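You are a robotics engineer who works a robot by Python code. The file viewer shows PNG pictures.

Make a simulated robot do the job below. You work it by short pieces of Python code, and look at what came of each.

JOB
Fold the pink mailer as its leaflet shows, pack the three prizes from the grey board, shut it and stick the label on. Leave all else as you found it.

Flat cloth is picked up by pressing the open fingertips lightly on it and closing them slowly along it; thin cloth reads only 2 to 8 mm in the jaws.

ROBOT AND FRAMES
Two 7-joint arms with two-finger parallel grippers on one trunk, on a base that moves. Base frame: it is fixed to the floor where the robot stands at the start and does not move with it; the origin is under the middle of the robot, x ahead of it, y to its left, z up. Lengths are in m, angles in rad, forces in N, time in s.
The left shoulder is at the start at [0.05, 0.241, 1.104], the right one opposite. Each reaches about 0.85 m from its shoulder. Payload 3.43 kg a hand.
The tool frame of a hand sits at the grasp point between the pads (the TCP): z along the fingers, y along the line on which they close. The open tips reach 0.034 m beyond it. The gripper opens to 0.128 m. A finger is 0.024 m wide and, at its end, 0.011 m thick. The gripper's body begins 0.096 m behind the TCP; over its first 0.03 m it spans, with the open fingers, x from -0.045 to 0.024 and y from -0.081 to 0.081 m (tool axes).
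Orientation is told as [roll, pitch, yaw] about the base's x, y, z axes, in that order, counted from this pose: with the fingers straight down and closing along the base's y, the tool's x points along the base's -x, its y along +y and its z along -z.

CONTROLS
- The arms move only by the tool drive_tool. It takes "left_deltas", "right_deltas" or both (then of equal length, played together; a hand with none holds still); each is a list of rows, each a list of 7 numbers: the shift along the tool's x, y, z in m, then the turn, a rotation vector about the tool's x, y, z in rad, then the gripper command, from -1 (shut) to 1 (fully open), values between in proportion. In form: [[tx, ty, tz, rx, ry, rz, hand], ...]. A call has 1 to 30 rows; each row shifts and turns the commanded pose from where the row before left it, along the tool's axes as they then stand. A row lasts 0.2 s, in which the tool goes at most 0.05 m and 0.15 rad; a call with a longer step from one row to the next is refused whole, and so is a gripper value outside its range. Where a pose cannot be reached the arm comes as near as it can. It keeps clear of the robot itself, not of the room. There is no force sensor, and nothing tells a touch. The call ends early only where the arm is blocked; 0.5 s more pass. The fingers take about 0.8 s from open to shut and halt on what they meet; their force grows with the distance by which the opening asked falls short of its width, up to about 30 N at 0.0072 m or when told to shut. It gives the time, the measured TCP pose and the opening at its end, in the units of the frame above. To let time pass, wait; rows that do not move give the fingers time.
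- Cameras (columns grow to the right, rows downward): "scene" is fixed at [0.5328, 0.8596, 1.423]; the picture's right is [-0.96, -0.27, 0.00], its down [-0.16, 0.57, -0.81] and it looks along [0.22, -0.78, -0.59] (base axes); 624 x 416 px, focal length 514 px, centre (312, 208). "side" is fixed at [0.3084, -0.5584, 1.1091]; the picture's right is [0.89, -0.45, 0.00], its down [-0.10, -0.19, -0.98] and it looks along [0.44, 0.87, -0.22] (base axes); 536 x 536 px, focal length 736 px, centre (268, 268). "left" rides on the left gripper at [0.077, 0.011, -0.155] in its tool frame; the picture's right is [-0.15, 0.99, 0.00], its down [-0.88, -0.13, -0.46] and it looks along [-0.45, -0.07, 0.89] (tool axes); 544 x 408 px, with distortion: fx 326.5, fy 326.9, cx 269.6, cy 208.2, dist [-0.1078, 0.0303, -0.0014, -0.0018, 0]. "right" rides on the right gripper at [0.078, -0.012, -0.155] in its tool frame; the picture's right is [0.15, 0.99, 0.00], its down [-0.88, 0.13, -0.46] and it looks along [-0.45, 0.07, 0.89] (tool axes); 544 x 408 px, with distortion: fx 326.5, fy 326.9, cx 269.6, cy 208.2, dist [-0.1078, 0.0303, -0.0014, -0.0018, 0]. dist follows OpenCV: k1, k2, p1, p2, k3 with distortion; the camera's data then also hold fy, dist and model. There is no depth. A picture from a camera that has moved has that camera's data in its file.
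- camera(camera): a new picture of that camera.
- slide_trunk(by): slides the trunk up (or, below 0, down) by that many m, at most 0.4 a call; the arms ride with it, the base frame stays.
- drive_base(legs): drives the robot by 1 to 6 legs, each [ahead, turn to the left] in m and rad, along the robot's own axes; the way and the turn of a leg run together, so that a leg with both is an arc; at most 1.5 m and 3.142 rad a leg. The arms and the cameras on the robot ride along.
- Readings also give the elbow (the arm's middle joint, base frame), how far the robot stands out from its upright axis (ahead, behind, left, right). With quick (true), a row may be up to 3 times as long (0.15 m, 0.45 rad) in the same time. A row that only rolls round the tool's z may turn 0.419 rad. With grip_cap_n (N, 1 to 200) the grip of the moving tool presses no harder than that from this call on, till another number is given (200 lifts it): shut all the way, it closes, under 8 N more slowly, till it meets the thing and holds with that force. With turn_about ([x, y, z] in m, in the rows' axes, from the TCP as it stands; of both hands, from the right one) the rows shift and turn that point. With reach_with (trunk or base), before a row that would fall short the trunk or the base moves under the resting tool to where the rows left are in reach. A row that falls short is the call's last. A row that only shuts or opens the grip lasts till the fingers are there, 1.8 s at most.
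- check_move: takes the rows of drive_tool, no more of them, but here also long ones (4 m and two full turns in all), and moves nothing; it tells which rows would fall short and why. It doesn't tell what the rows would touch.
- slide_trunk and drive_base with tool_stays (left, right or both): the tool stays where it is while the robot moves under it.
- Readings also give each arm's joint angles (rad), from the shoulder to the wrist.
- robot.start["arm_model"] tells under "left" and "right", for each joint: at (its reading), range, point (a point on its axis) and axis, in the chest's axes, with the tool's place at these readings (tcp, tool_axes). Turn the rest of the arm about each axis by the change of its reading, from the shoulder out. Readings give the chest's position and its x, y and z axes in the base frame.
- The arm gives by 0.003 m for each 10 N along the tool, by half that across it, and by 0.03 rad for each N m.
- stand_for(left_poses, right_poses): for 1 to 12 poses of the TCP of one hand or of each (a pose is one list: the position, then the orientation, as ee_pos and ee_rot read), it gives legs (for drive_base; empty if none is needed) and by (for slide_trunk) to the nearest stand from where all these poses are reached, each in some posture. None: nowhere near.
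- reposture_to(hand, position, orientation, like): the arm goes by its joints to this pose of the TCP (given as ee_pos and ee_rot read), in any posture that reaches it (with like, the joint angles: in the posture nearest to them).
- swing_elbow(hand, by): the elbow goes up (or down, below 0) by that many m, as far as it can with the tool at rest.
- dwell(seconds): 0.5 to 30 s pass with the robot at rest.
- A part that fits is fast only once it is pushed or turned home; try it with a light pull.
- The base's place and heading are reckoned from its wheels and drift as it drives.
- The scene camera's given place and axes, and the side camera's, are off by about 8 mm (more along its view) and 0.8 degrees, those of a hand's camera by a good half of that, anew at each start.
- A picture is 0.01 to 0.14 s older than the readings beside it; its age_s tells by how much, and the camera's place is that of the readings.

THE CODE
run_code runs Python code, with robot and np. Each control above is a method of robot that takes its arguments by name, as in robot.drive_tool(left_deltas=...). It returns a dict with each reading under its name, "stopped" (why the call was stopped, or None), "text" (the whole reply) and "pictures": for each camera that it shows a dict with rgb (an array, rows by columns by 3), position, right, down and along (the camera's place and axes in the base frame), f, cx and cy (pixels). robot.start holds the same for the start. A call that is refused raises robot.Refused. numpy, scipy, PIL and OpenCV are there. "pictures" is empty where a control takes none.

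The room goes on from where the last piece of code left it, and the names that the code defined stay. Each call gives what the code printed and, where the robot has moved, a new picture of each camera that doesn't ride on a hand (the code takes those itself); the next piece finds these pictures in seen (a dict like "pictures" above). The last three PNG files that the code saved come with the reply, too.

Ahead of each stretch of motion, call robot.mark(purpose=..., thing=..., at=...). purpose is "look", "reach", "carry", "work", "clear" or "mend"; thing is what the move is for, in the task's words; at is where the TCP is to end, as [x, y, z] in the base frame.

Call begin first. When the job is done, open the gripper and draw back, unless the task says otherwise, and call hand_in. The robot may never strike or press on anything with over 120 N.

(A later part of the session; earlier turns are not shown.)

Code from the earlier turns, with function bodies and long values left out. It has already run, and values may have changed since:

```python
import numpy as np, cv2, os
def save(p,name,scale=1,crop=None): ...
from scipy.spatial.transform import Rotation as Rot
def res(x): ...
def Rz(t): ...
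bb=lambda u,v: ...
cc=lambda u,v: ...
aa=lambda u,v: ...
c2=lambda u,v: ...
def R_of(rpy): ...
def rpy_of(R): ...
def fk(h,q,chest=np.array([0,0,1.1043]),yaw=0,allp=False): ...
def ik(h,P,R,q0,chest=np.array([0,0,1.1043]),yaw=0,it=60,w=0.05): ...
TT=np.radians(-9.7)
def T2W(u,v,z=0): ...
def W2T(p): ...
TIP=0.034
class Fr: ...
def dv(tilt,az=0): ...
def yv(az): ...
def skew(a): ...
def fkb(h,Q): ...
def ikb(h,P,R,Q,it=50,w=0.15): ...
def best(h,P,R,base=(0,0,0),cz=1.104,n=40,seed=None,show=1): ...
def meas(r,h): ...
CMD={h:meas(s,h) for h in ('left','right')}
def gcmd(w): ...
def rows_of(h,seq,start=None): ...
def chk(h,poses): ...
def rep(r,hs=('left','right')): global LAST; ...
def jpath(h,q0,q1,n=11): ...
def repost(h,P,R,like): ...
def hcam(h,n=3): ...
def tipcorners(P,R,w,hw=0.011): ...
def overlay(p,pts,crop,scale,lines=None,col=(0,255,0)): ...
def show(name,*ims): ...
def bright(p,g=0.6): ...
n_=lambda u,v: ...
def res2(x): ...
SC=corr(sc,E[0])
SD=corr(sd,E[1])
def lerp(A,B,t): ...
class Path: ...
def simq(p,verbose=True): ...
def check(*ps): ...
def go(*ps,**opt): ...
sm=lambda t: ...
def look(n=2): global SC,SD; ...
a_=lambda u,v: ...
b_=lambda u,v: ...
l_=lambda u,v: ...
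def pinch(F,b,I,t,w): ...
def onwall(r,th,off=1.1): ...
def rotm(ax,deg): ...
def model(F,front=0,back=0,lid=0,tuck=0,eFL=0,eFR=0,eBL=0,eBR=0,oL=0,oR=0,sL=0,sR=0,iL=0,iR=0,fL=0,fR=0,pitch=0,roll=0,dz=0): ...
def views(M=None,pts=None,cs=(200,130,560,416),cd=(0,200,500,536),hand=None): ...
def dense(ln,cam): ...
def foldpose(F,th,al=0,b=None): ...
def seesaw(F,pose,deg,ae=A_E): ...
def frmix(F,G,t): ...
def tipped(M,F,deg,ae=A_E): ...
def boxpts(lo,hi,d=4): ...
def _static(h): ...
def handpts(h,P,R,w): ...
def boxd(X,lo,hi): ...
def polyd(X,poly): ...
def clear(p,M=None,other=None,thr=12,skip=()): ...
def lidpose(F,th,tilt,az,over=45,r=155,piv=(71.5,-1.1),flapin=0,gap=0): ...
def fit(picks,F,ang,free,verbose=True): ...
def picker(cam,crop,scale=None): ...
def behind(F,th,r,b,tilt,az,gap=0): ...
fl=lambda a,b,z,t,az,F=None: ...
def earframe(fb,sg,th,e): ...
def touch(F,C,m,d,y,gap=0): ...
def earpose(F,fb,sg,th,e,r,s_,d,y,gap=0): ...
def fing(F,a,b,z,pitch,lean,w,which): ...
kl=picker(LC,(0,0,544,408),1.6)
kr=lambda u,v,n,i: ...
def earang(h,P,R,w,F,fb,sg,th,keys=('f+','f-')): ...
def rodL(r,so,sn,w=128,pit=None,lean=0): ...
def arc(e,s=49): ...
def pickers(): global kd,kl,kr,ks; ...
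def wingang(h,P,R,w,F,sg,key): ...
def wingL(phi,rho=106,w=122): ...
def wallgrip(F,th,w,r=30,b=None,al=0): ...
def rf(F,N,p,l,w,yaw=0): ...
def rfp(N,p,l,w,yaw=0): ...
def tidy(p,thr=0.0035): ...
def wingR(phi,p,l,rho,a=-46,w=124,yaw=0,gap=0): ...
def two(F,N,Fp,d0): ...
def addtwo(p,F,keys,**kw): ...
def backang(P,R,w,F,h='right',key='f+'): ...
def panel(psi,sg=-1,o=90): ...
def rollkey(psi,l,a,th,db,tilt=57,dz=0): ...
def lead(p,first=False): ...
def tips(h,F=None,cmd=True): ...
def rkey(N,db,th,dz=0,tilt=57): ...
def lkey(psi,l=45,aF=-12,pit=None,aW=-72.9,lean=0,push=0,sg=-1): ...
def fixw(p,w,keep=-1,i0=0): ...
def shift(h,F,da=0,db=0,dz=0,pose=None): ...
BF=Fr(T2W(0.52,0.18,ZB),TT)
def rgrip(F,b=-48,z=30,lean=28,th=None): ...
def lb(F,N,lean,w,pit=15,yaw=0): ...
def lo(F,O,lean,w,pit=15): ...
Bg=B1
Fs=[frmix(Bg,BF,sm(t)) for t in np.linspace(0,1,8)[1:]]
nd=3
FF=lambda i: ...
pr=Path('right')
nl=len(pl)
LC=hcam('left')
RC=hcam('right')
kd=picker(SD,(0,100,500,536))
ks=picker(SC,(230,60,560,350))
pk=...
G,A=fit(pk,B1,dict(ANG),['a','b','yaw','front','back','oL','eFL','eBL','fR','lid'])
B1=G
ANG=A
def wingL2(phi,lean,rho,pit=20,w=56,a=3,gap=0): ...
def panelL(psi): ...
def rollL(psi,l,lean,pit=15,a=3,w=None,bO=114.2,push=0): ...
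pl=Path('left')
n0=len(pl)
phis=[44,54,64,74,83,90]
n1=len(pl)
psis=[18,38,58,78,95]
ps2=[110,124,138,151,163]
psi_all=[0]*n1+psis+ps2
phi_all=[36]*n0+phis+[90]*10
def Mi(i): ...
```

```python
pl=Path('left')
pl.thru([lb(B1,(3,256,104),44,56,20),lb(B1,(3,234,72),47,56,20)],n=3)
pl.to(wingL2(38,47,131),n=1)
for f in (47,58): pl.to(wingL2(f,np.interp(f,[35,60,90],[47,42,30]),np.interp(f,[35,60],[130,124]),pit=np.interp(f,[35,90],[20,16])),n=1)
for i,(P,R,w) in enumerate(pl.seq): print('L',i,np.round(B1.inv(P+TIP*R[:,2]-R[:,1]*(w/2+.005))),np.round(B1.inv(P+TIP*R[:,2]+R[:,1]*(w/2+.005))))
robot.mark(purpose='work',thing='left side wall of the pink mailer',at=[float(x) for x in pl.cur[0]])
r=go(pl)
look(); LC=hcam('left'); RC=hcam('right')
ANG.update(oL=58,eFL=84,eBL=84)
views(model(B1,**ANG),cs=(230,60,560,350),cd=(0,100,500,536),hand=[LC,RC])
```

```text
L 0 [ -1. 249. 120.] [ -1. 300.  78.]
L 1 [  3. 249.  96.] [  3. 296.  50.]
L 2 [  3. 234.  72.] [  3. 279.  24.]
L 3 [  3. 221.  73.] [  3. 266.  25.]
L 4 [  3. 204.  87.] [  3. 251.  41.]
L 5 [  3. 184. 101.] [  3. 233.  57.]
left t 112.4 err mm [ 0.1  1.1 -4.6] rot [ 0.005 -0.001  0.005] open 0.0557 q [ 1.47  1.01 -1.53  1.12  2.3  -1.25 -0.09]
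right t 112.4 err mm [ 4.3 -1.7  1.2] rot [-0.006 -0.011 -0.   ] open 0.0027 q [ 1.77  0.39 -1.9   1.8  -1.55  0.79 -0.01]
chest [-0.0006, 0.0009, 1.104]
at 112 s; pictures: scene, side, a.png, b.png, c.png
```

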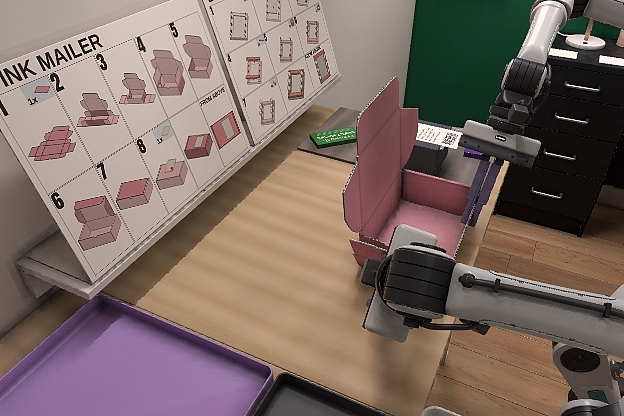

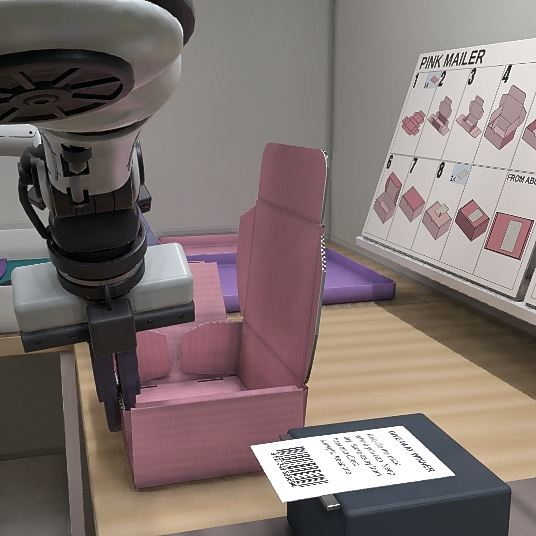

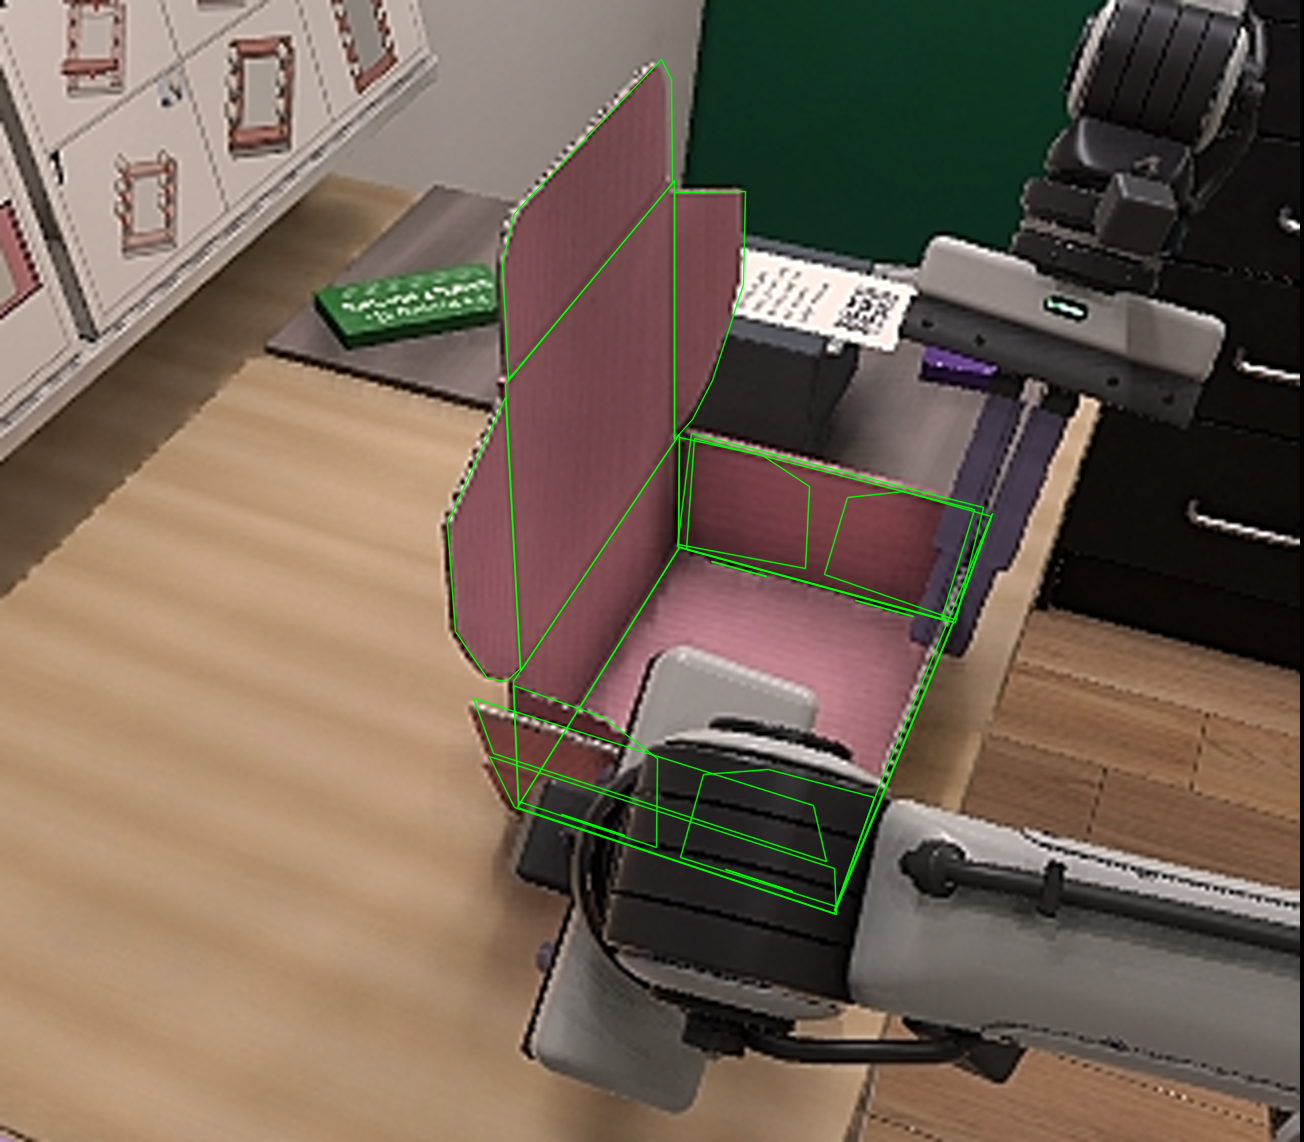

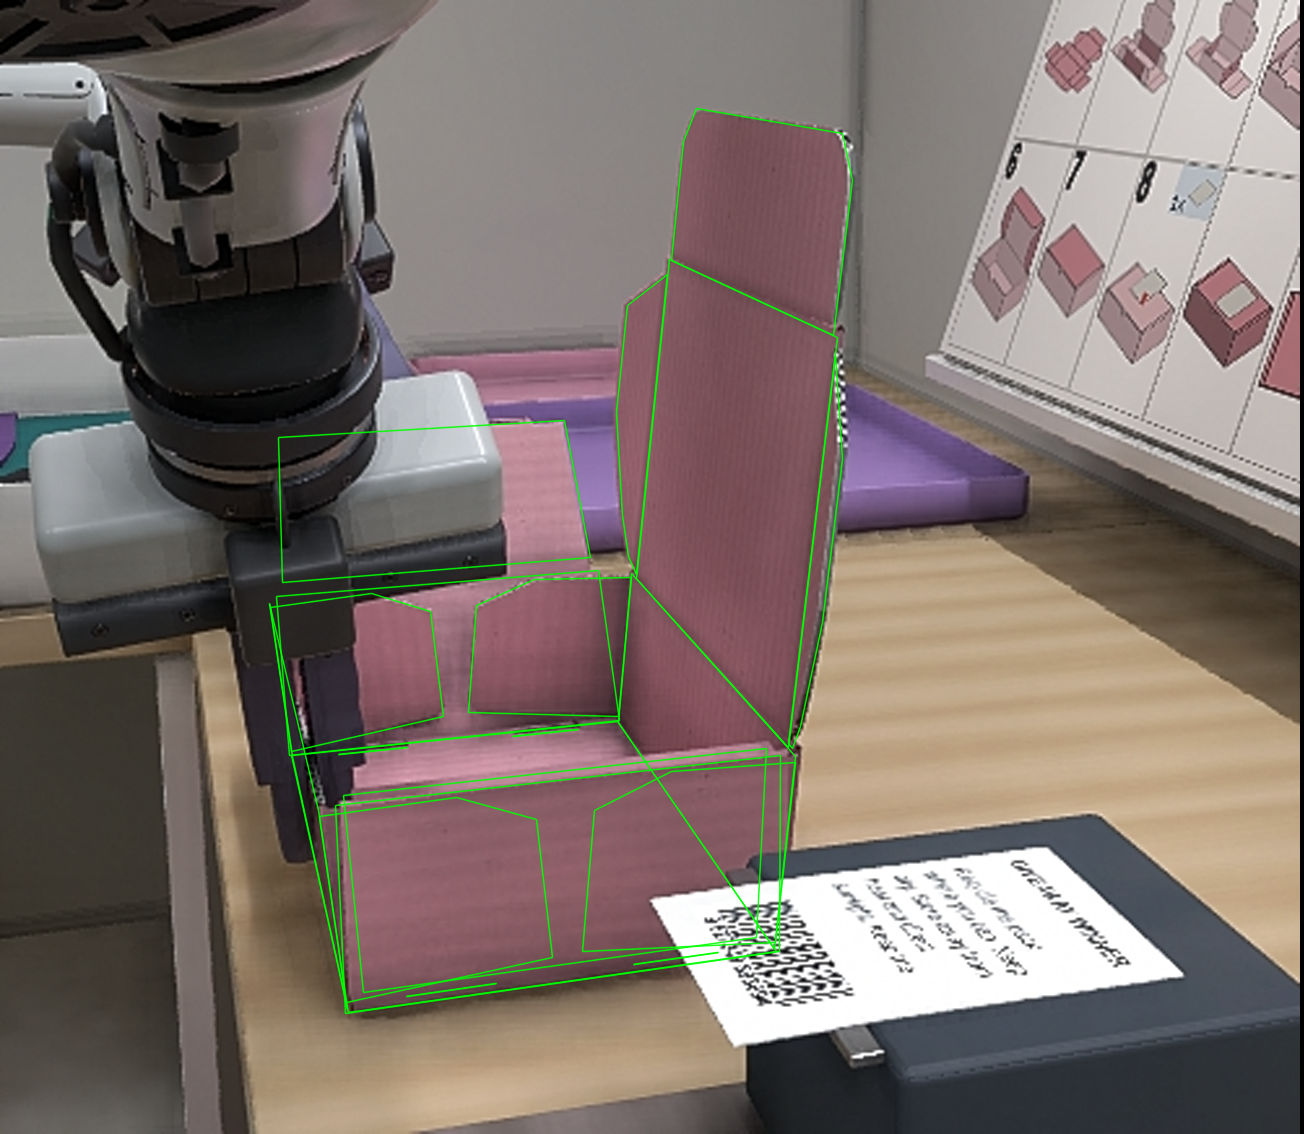

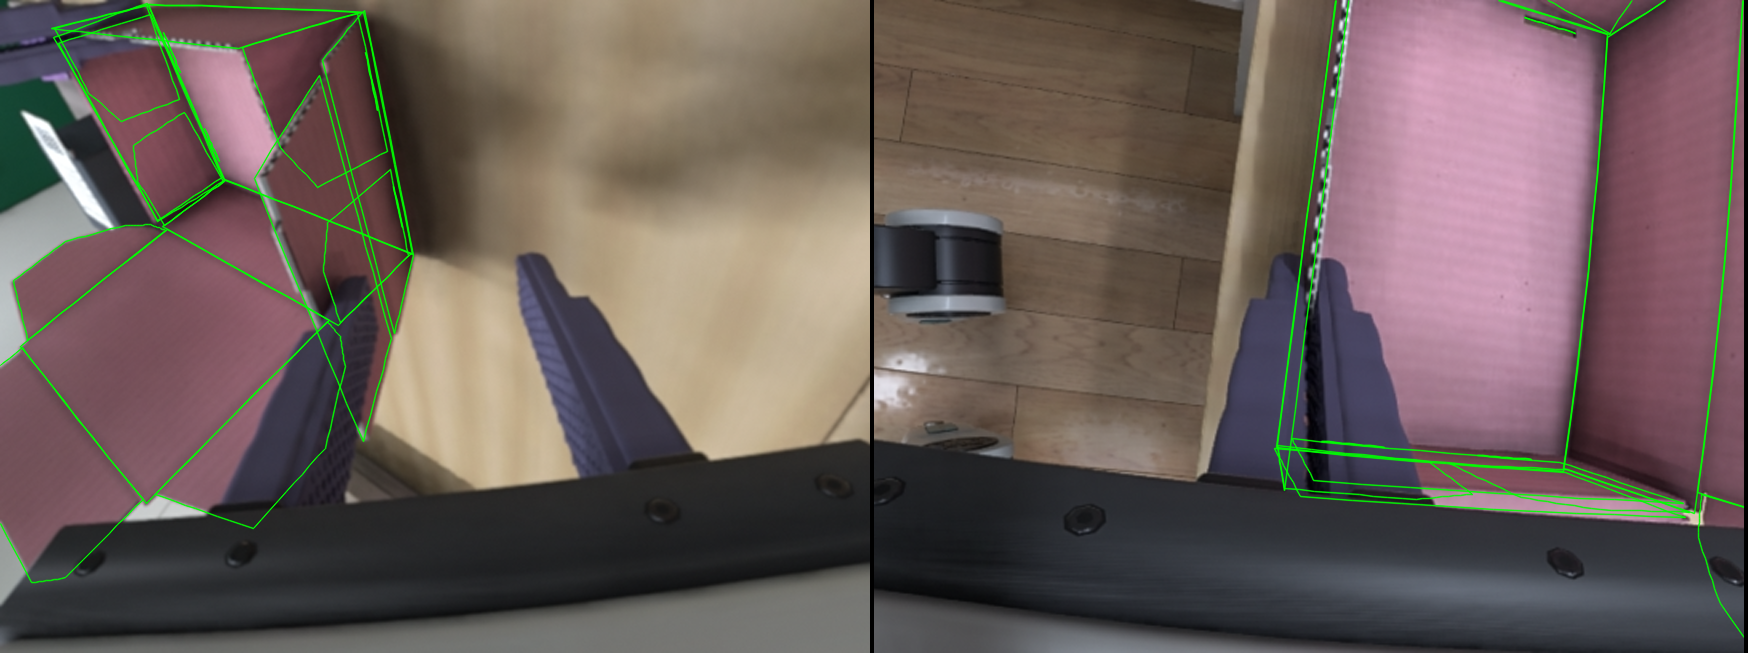

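```python
pr=Path('right')
for t in (87,89,90.5): pr.to(rgrip(BF,-45,32,28,t),n=1)
pl=Path('left')
for f in (67,76,84,90): pl.to(wingL2(f,np.interp(f,[35,60,90],[47,42,30]),124,pit=np.interp(f,[35,90],[20,16])),n=1)
for ps_ in (18,38,58,78,95):
    o,w=rollL(ps_,np.interp(ps_,[0,95],[50,46]),np.interp(ps_,[0,95],[30,24]),w=56); pl.to(o,w,n=1)
clear(pl,None,other=pr,thr=25,skip=('table',))
robot.mark(purpose='work',thing='left inner wall of the pink mailer',at=[float(x) for x in pl.cur[0]])
r=go(pl,pr)
look(); LC=hcam('left'); RC=hcam('right')
ANG.update(oL=90,sL=81,iL=14,eFL=90,eBL=90,front=90)
views(model(B1,**ANG),cs=(230,60,560,350),cd=(0,100,500,536),hand=[LC,RC])
```

```text
left t 114.7 err mm [ 0.4  0.2 -2.8] rot [0.002 0.004 0.   ] open 0.0557 q [ 1.63  0.85 -1.68  1.52  1.87 -1.09  0.47]
right t 114.7 err mm [ 2.4 -1.1  2.2] rot [-0.    -0.021 -0.004] open 0.0027 q [ 1.72  0.39 -1.86  1.71 -1.4   0.84 -0.15]
chest [-0.0015, 0.0002, 1.1042]
at 115 s; pictures: scene, side, a.png, b.png, c.png
```

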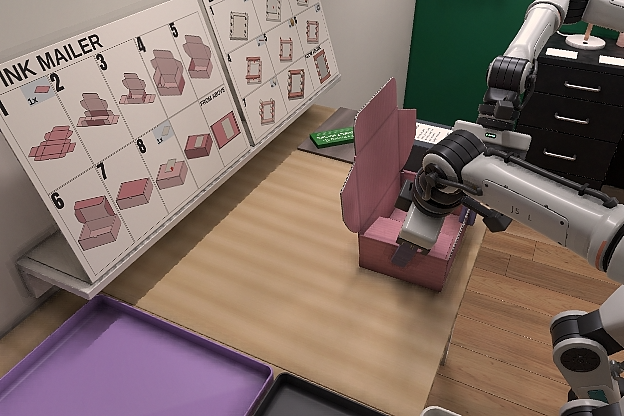

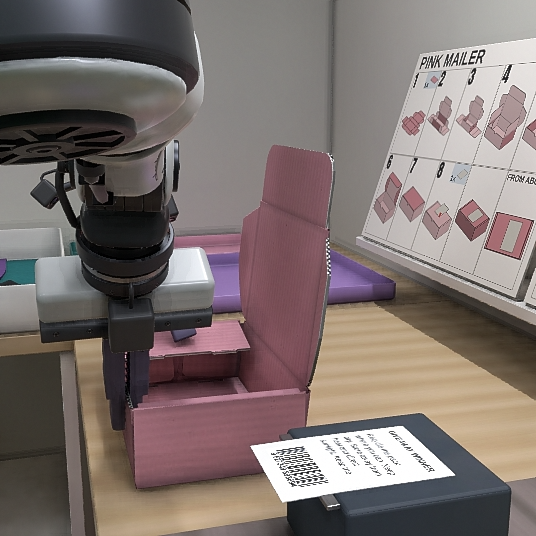

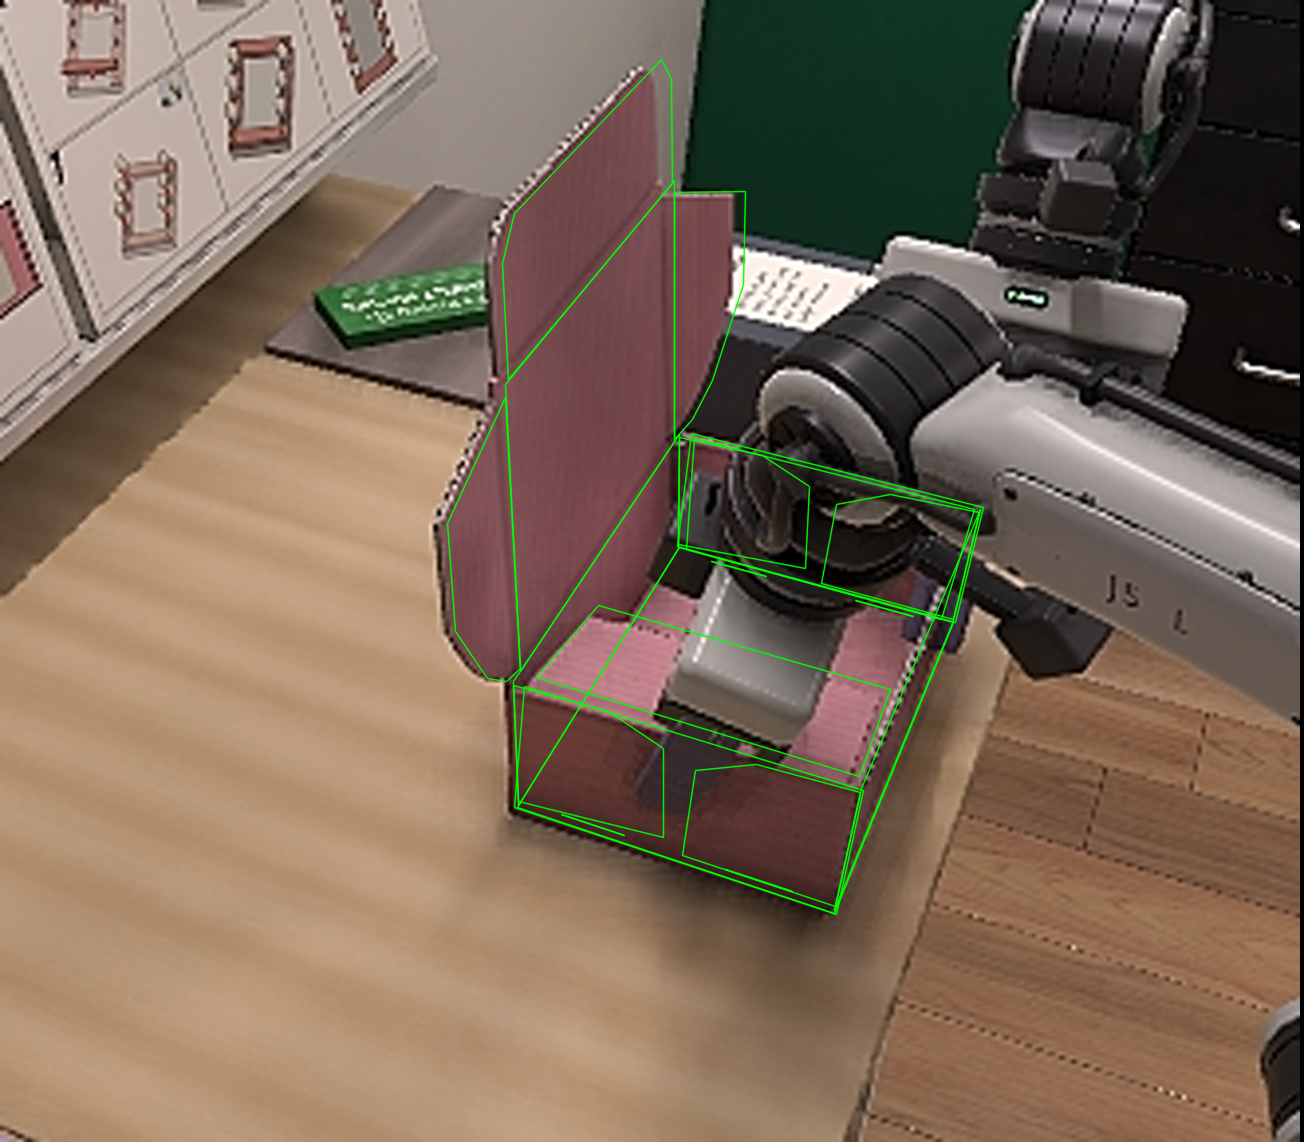

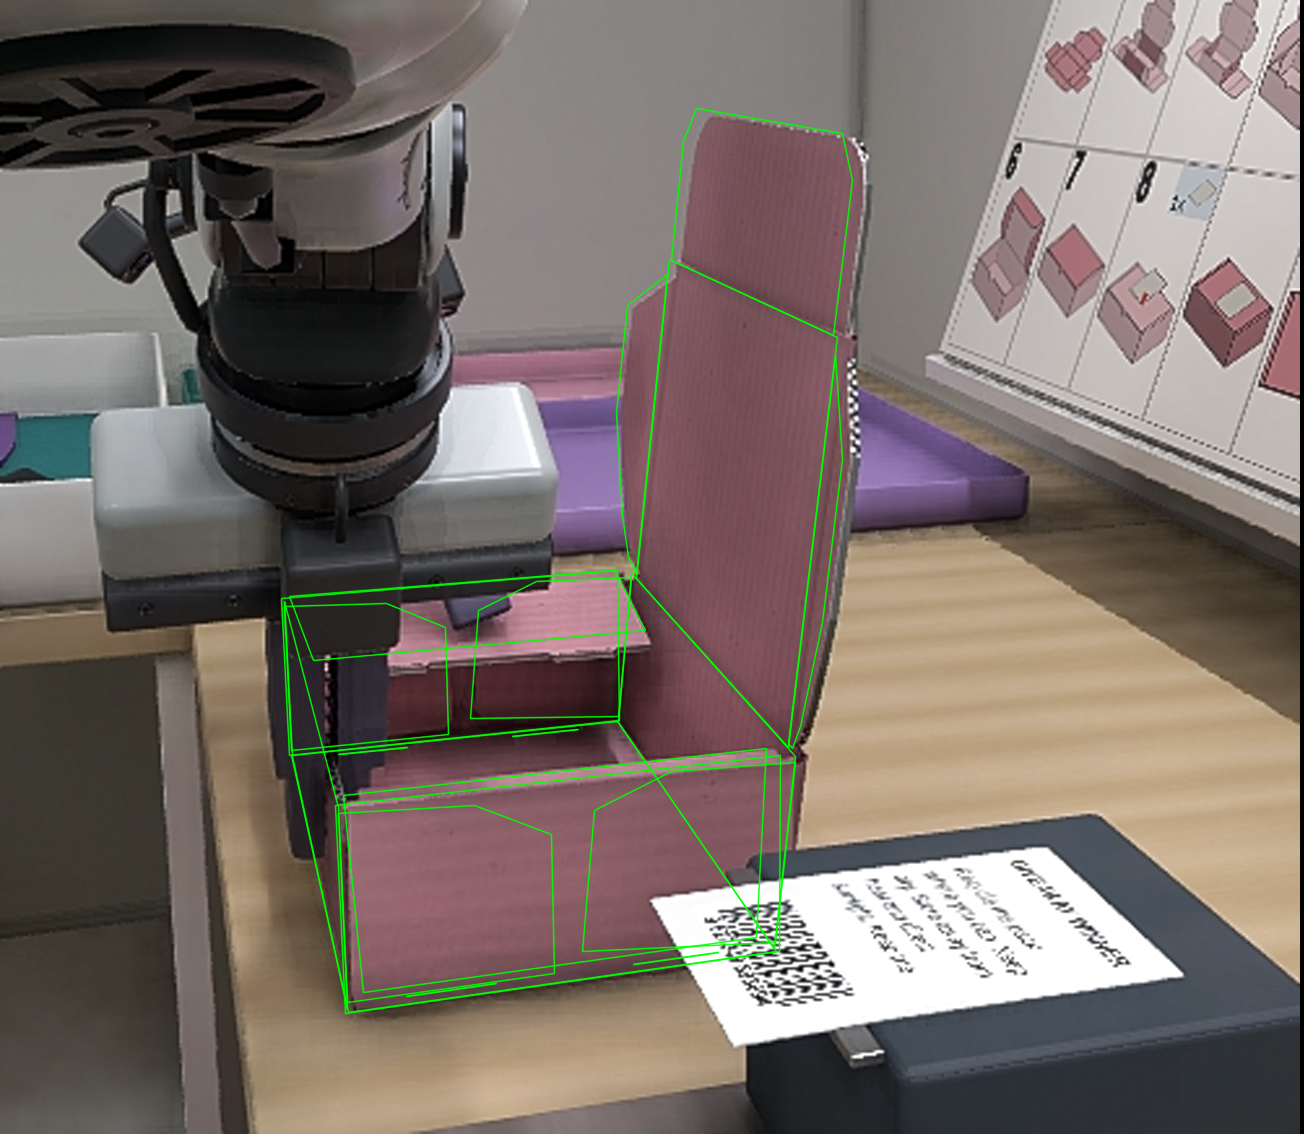

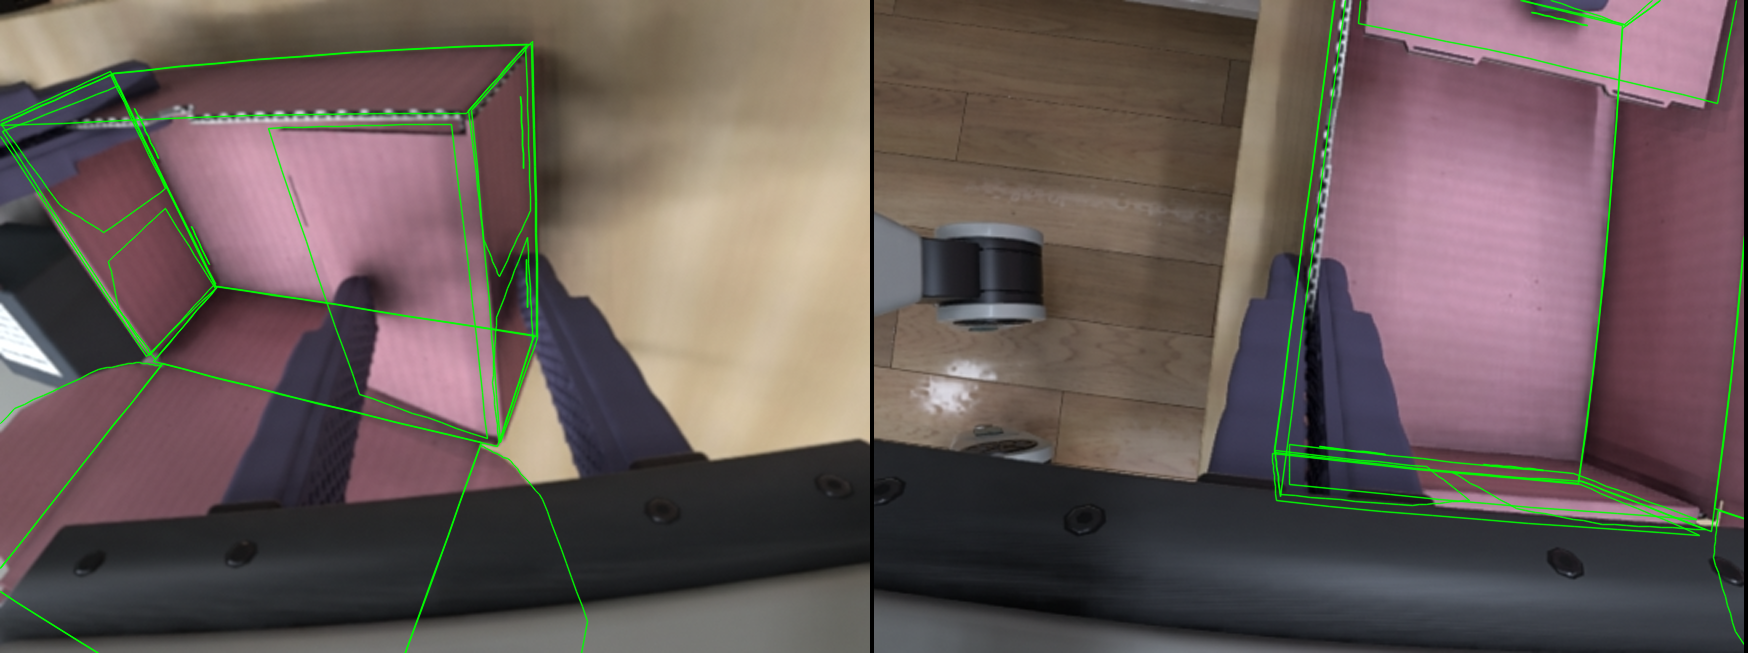

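```python
pl=Path('left')
for ps_ in (110,124,138,151,163):
    o,w=rollL(ps_,np.interp(ps_,[110,163],[46,53]),np.interp(ps_,[110,140,163],[21,13,5]),bO=115); pl.to(o,w,n=1)
pl.to(B1.tip(3,106.5,19,dv(14,0),(0,1,0)),0.013,n=1).to(B1.tip(3,109.3,19,dv(14,0),(0,1,0)),0.0,n=1).wait(2)
print([round(s[2]*1000) for s in pl.seq])
clear(pl,None,thr=20,skip=('table',))
robot.mark(purpose='work',thing='tabs of the left inner wall into their slots',at=[float(x) for x in pl.cur[0]])
r=go(pl)
look(); LC=hcam('left'); RC=hcam('right')
ANG.update(oL=90,sL=90,iL=90)
views(model(B1,**ANG),cs=(230,60,560,350),cd=(0,100,500,536),hand=[LC,RC]); save(SD,'b.png',6,(120,300,320,420)); save(RC,'a.png',4,(270,0,544,120))
```

```text
[54, 50, 44, 35, 25, 13, 0, 0, 0]
left t 116.5 err mm [ 1.2 -3.3  5.1] rot [-0.024 -0.001  0.006] open 0.0197 q [ 1.72  0.69 -1.84  1.59  1.53 -1.19  0.74]
right t 116.5 err mm [ 2.4 -0.5  0.1] rot [-0.001 -0.018 -0.007] open 0.0027 q [ 1.72  0.39 -1.86  1.7  -1.4   0.83 -0.15]
chest [-0.0007, -0.0007, 1.107]
at 117 s; pictures: scene, side, c.png, b.png, a.png
```

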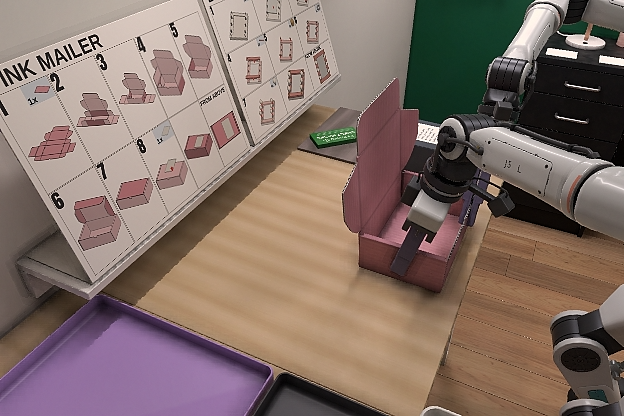

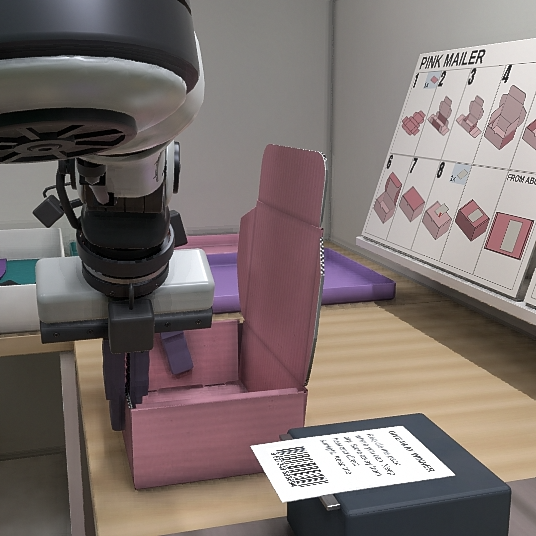

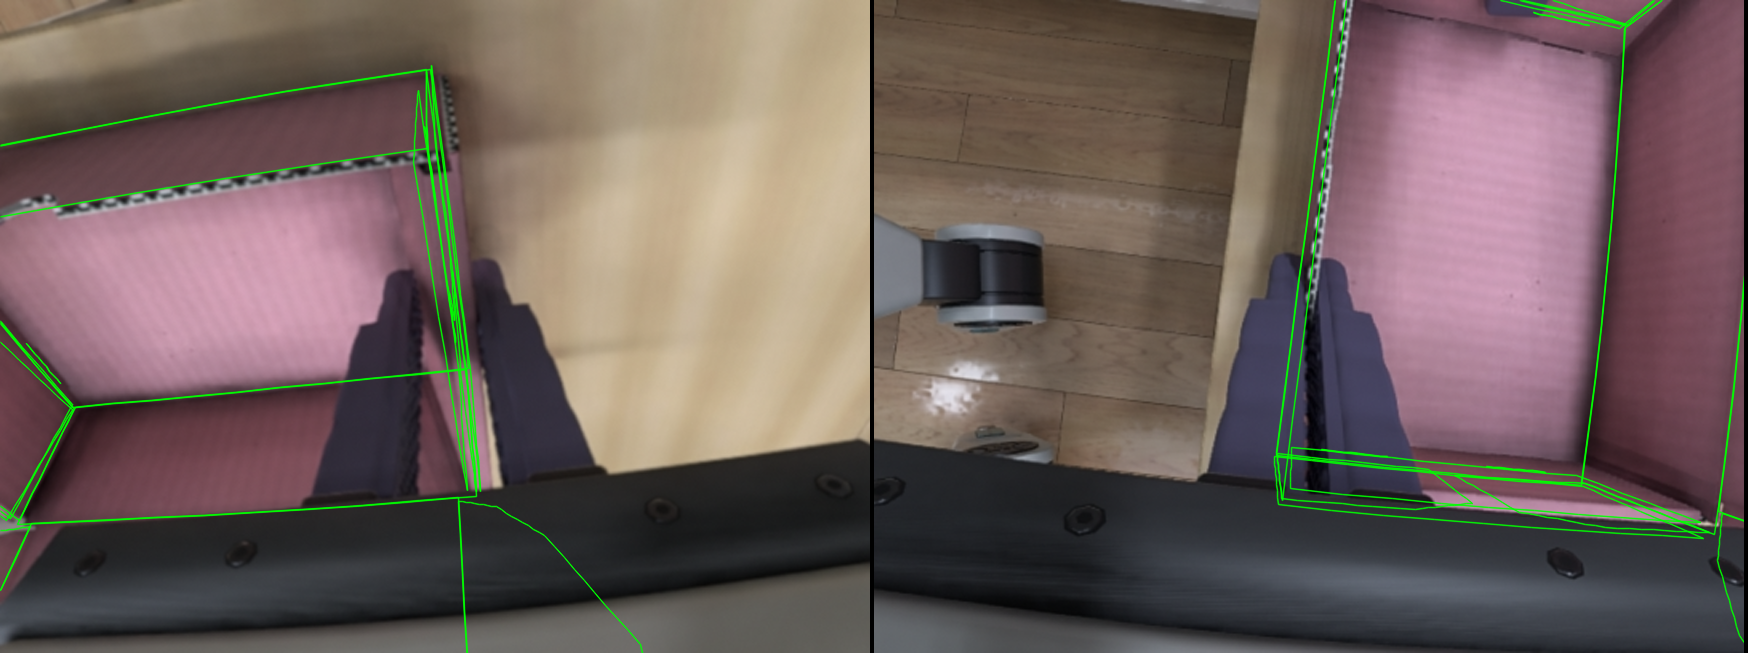

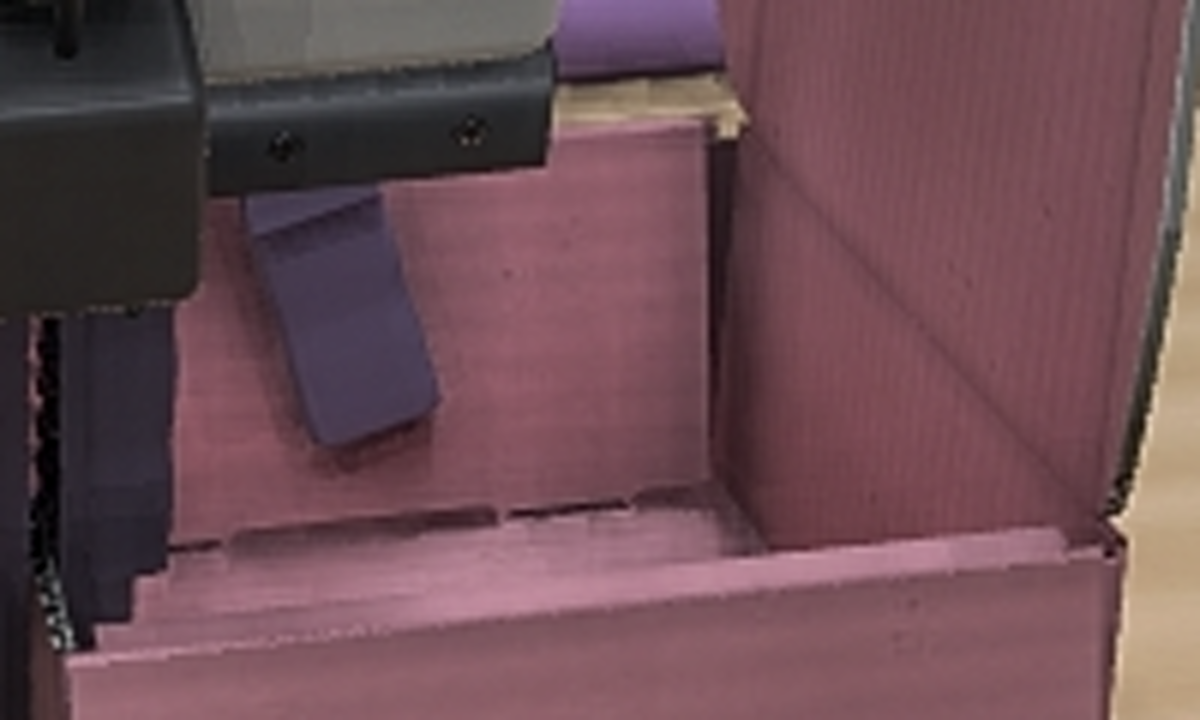

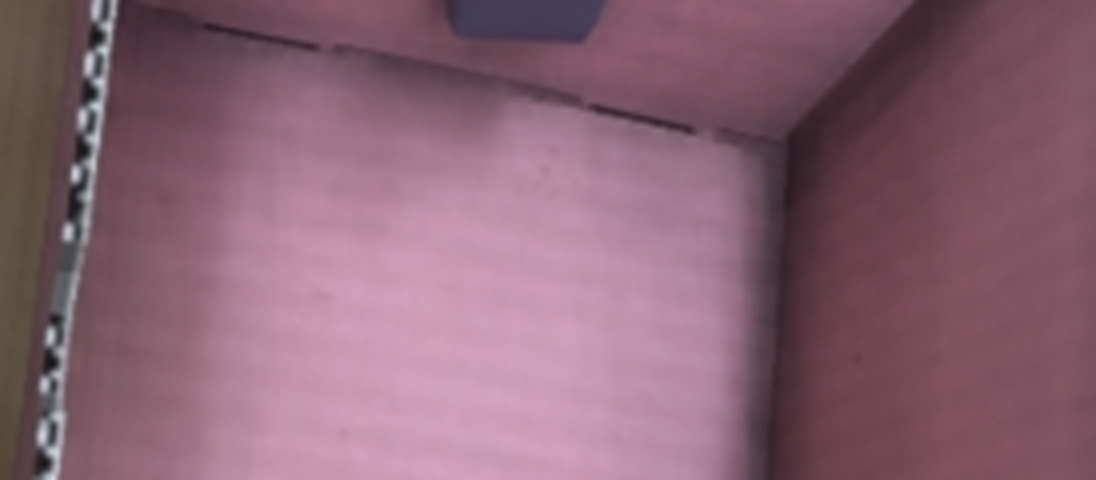

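```python
pl=Path('left')
def lp(b,z,lean,a=3,pit=14):
    Q=rotm((-1,0,0),lean)@rotm((0,-1,0),pit); return B1.tip(a,b,z,Q@np.array([0,0,-1.]),Q@np.array([0,1.,0]))
pl.to(lp(107,24,2),n=1).to(lp(107,28,5),n=1).wait(1)
robot.mark(purpose='work',thing='tabs of the left inner wall into their slots',at=[float(x) for x in pl.cur[0]])
r=go(pl)
look(); LC=hcam('left'); RC=hcam('right')
views(model(B1,**ANG),cs=(230,60,560,350),cd=(0,100,500,536),hand=[LC,RC]); save(SD,'b.png',6,(120,300,320,420)); save(RC,'a.png',4,(270,0,544,120))
```

```text
left t 117.6 err mm [ 0.3  1.8 -1.8] rot [0.013 0.002 0.006] open 0.0121 q [ 1.73  0.72 -1.85  1.58  1.59 -1.16  0.7 ]
right t 117.6 err mm [ 1.5 -0.9  2.7] rot [-0.002 -0.014 -0.003] open 0.0027 q [ 1.72  0.39 -1.85  1.7  -1.39  0.85 -0.16]
chest [-0.0004, -0.0005, 1.1043]
at 118 s; pictures: scene, side, c.png, b.png, a.png
```

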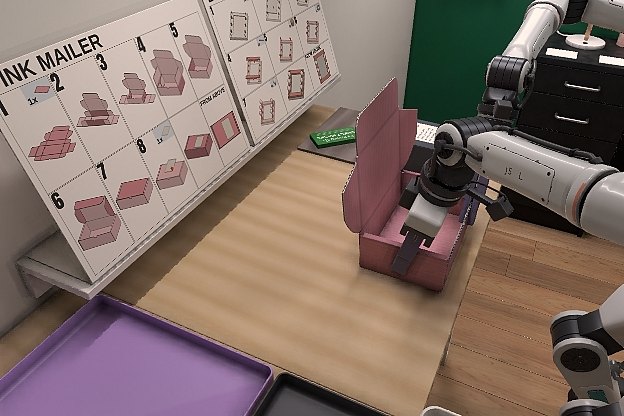

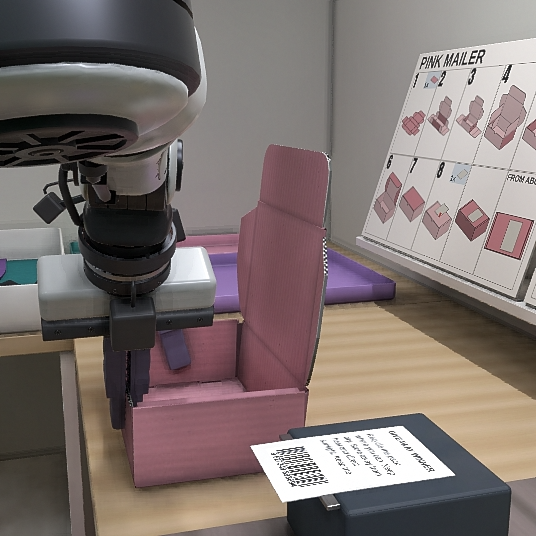

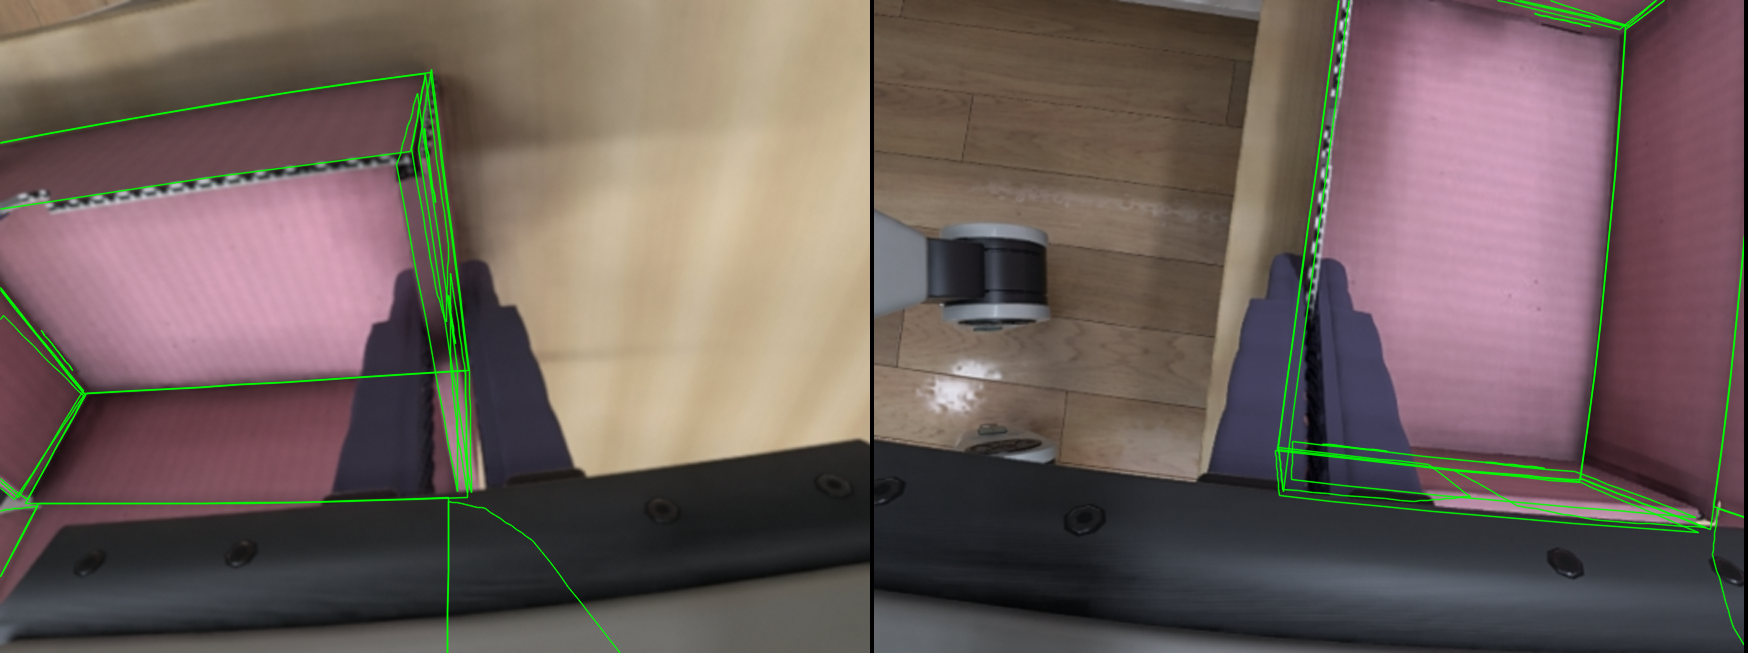

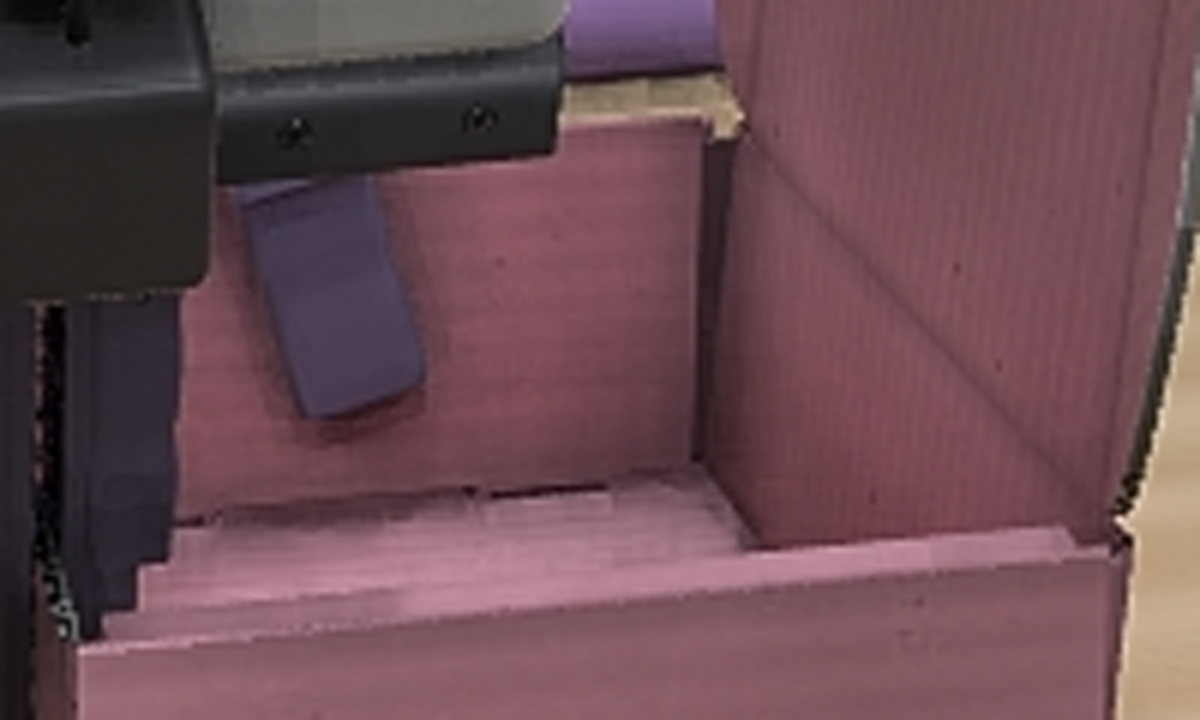

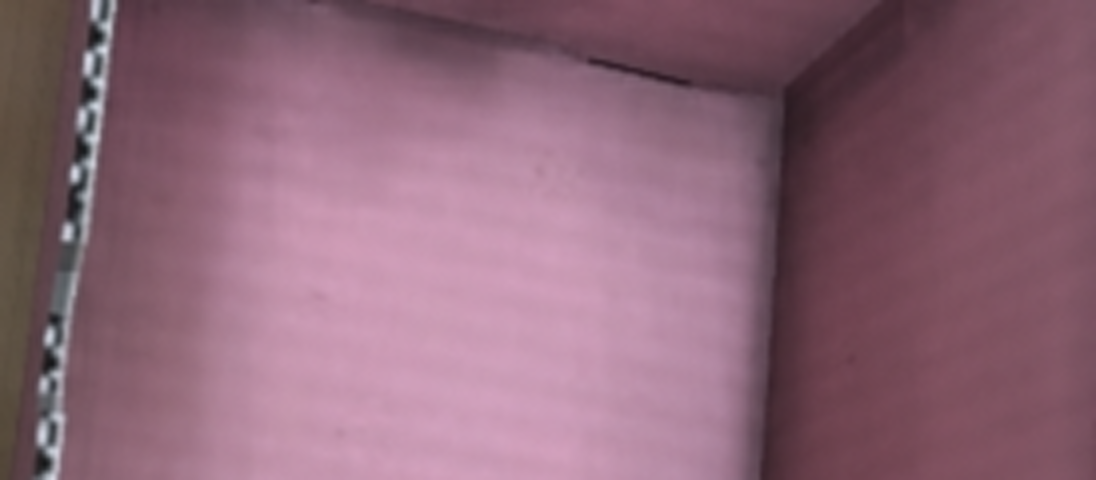

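```python
pl=Path('left'); pl.to(lp(110.5,31,8),n=2).wait(1)
robot.mark(purpose='work',thing='tabs of the left inner wall into their slots',at=[float(x) for x in pl.cur[0]])
r=go(pl)
look(); LC=hcam('left'); RC=hcam('right')
views(model(B1,**ANG),cs=(230,60,560,350),cd=(0,100,500,536),hand=[LC,RC]); save(SD,'b.png',6,(120,300,320,420)); save(RC,'a.png',4,(270,0,544,120))
```

```text
left t 118.6 err mm [ 0.1 -1.1 -4.5] rot [ 0.046 -0.013  0.007] open 0.0121 q [ 1.72  0.74 -1.84  1.58  1.6  -1.15  0.68]
right t 118.6 err mm [3.3 0.5 4.1] rot [-0.009 -0.017  0.001] open 0.0027 q [ 1.73  0.38 -1.85  1.7  -1.38  0.85 -0.16]
chest [-0.0003, -0.0005, 1.1043]
at 119 s; pictures: scene, side, c.png, b.png, a.png
```

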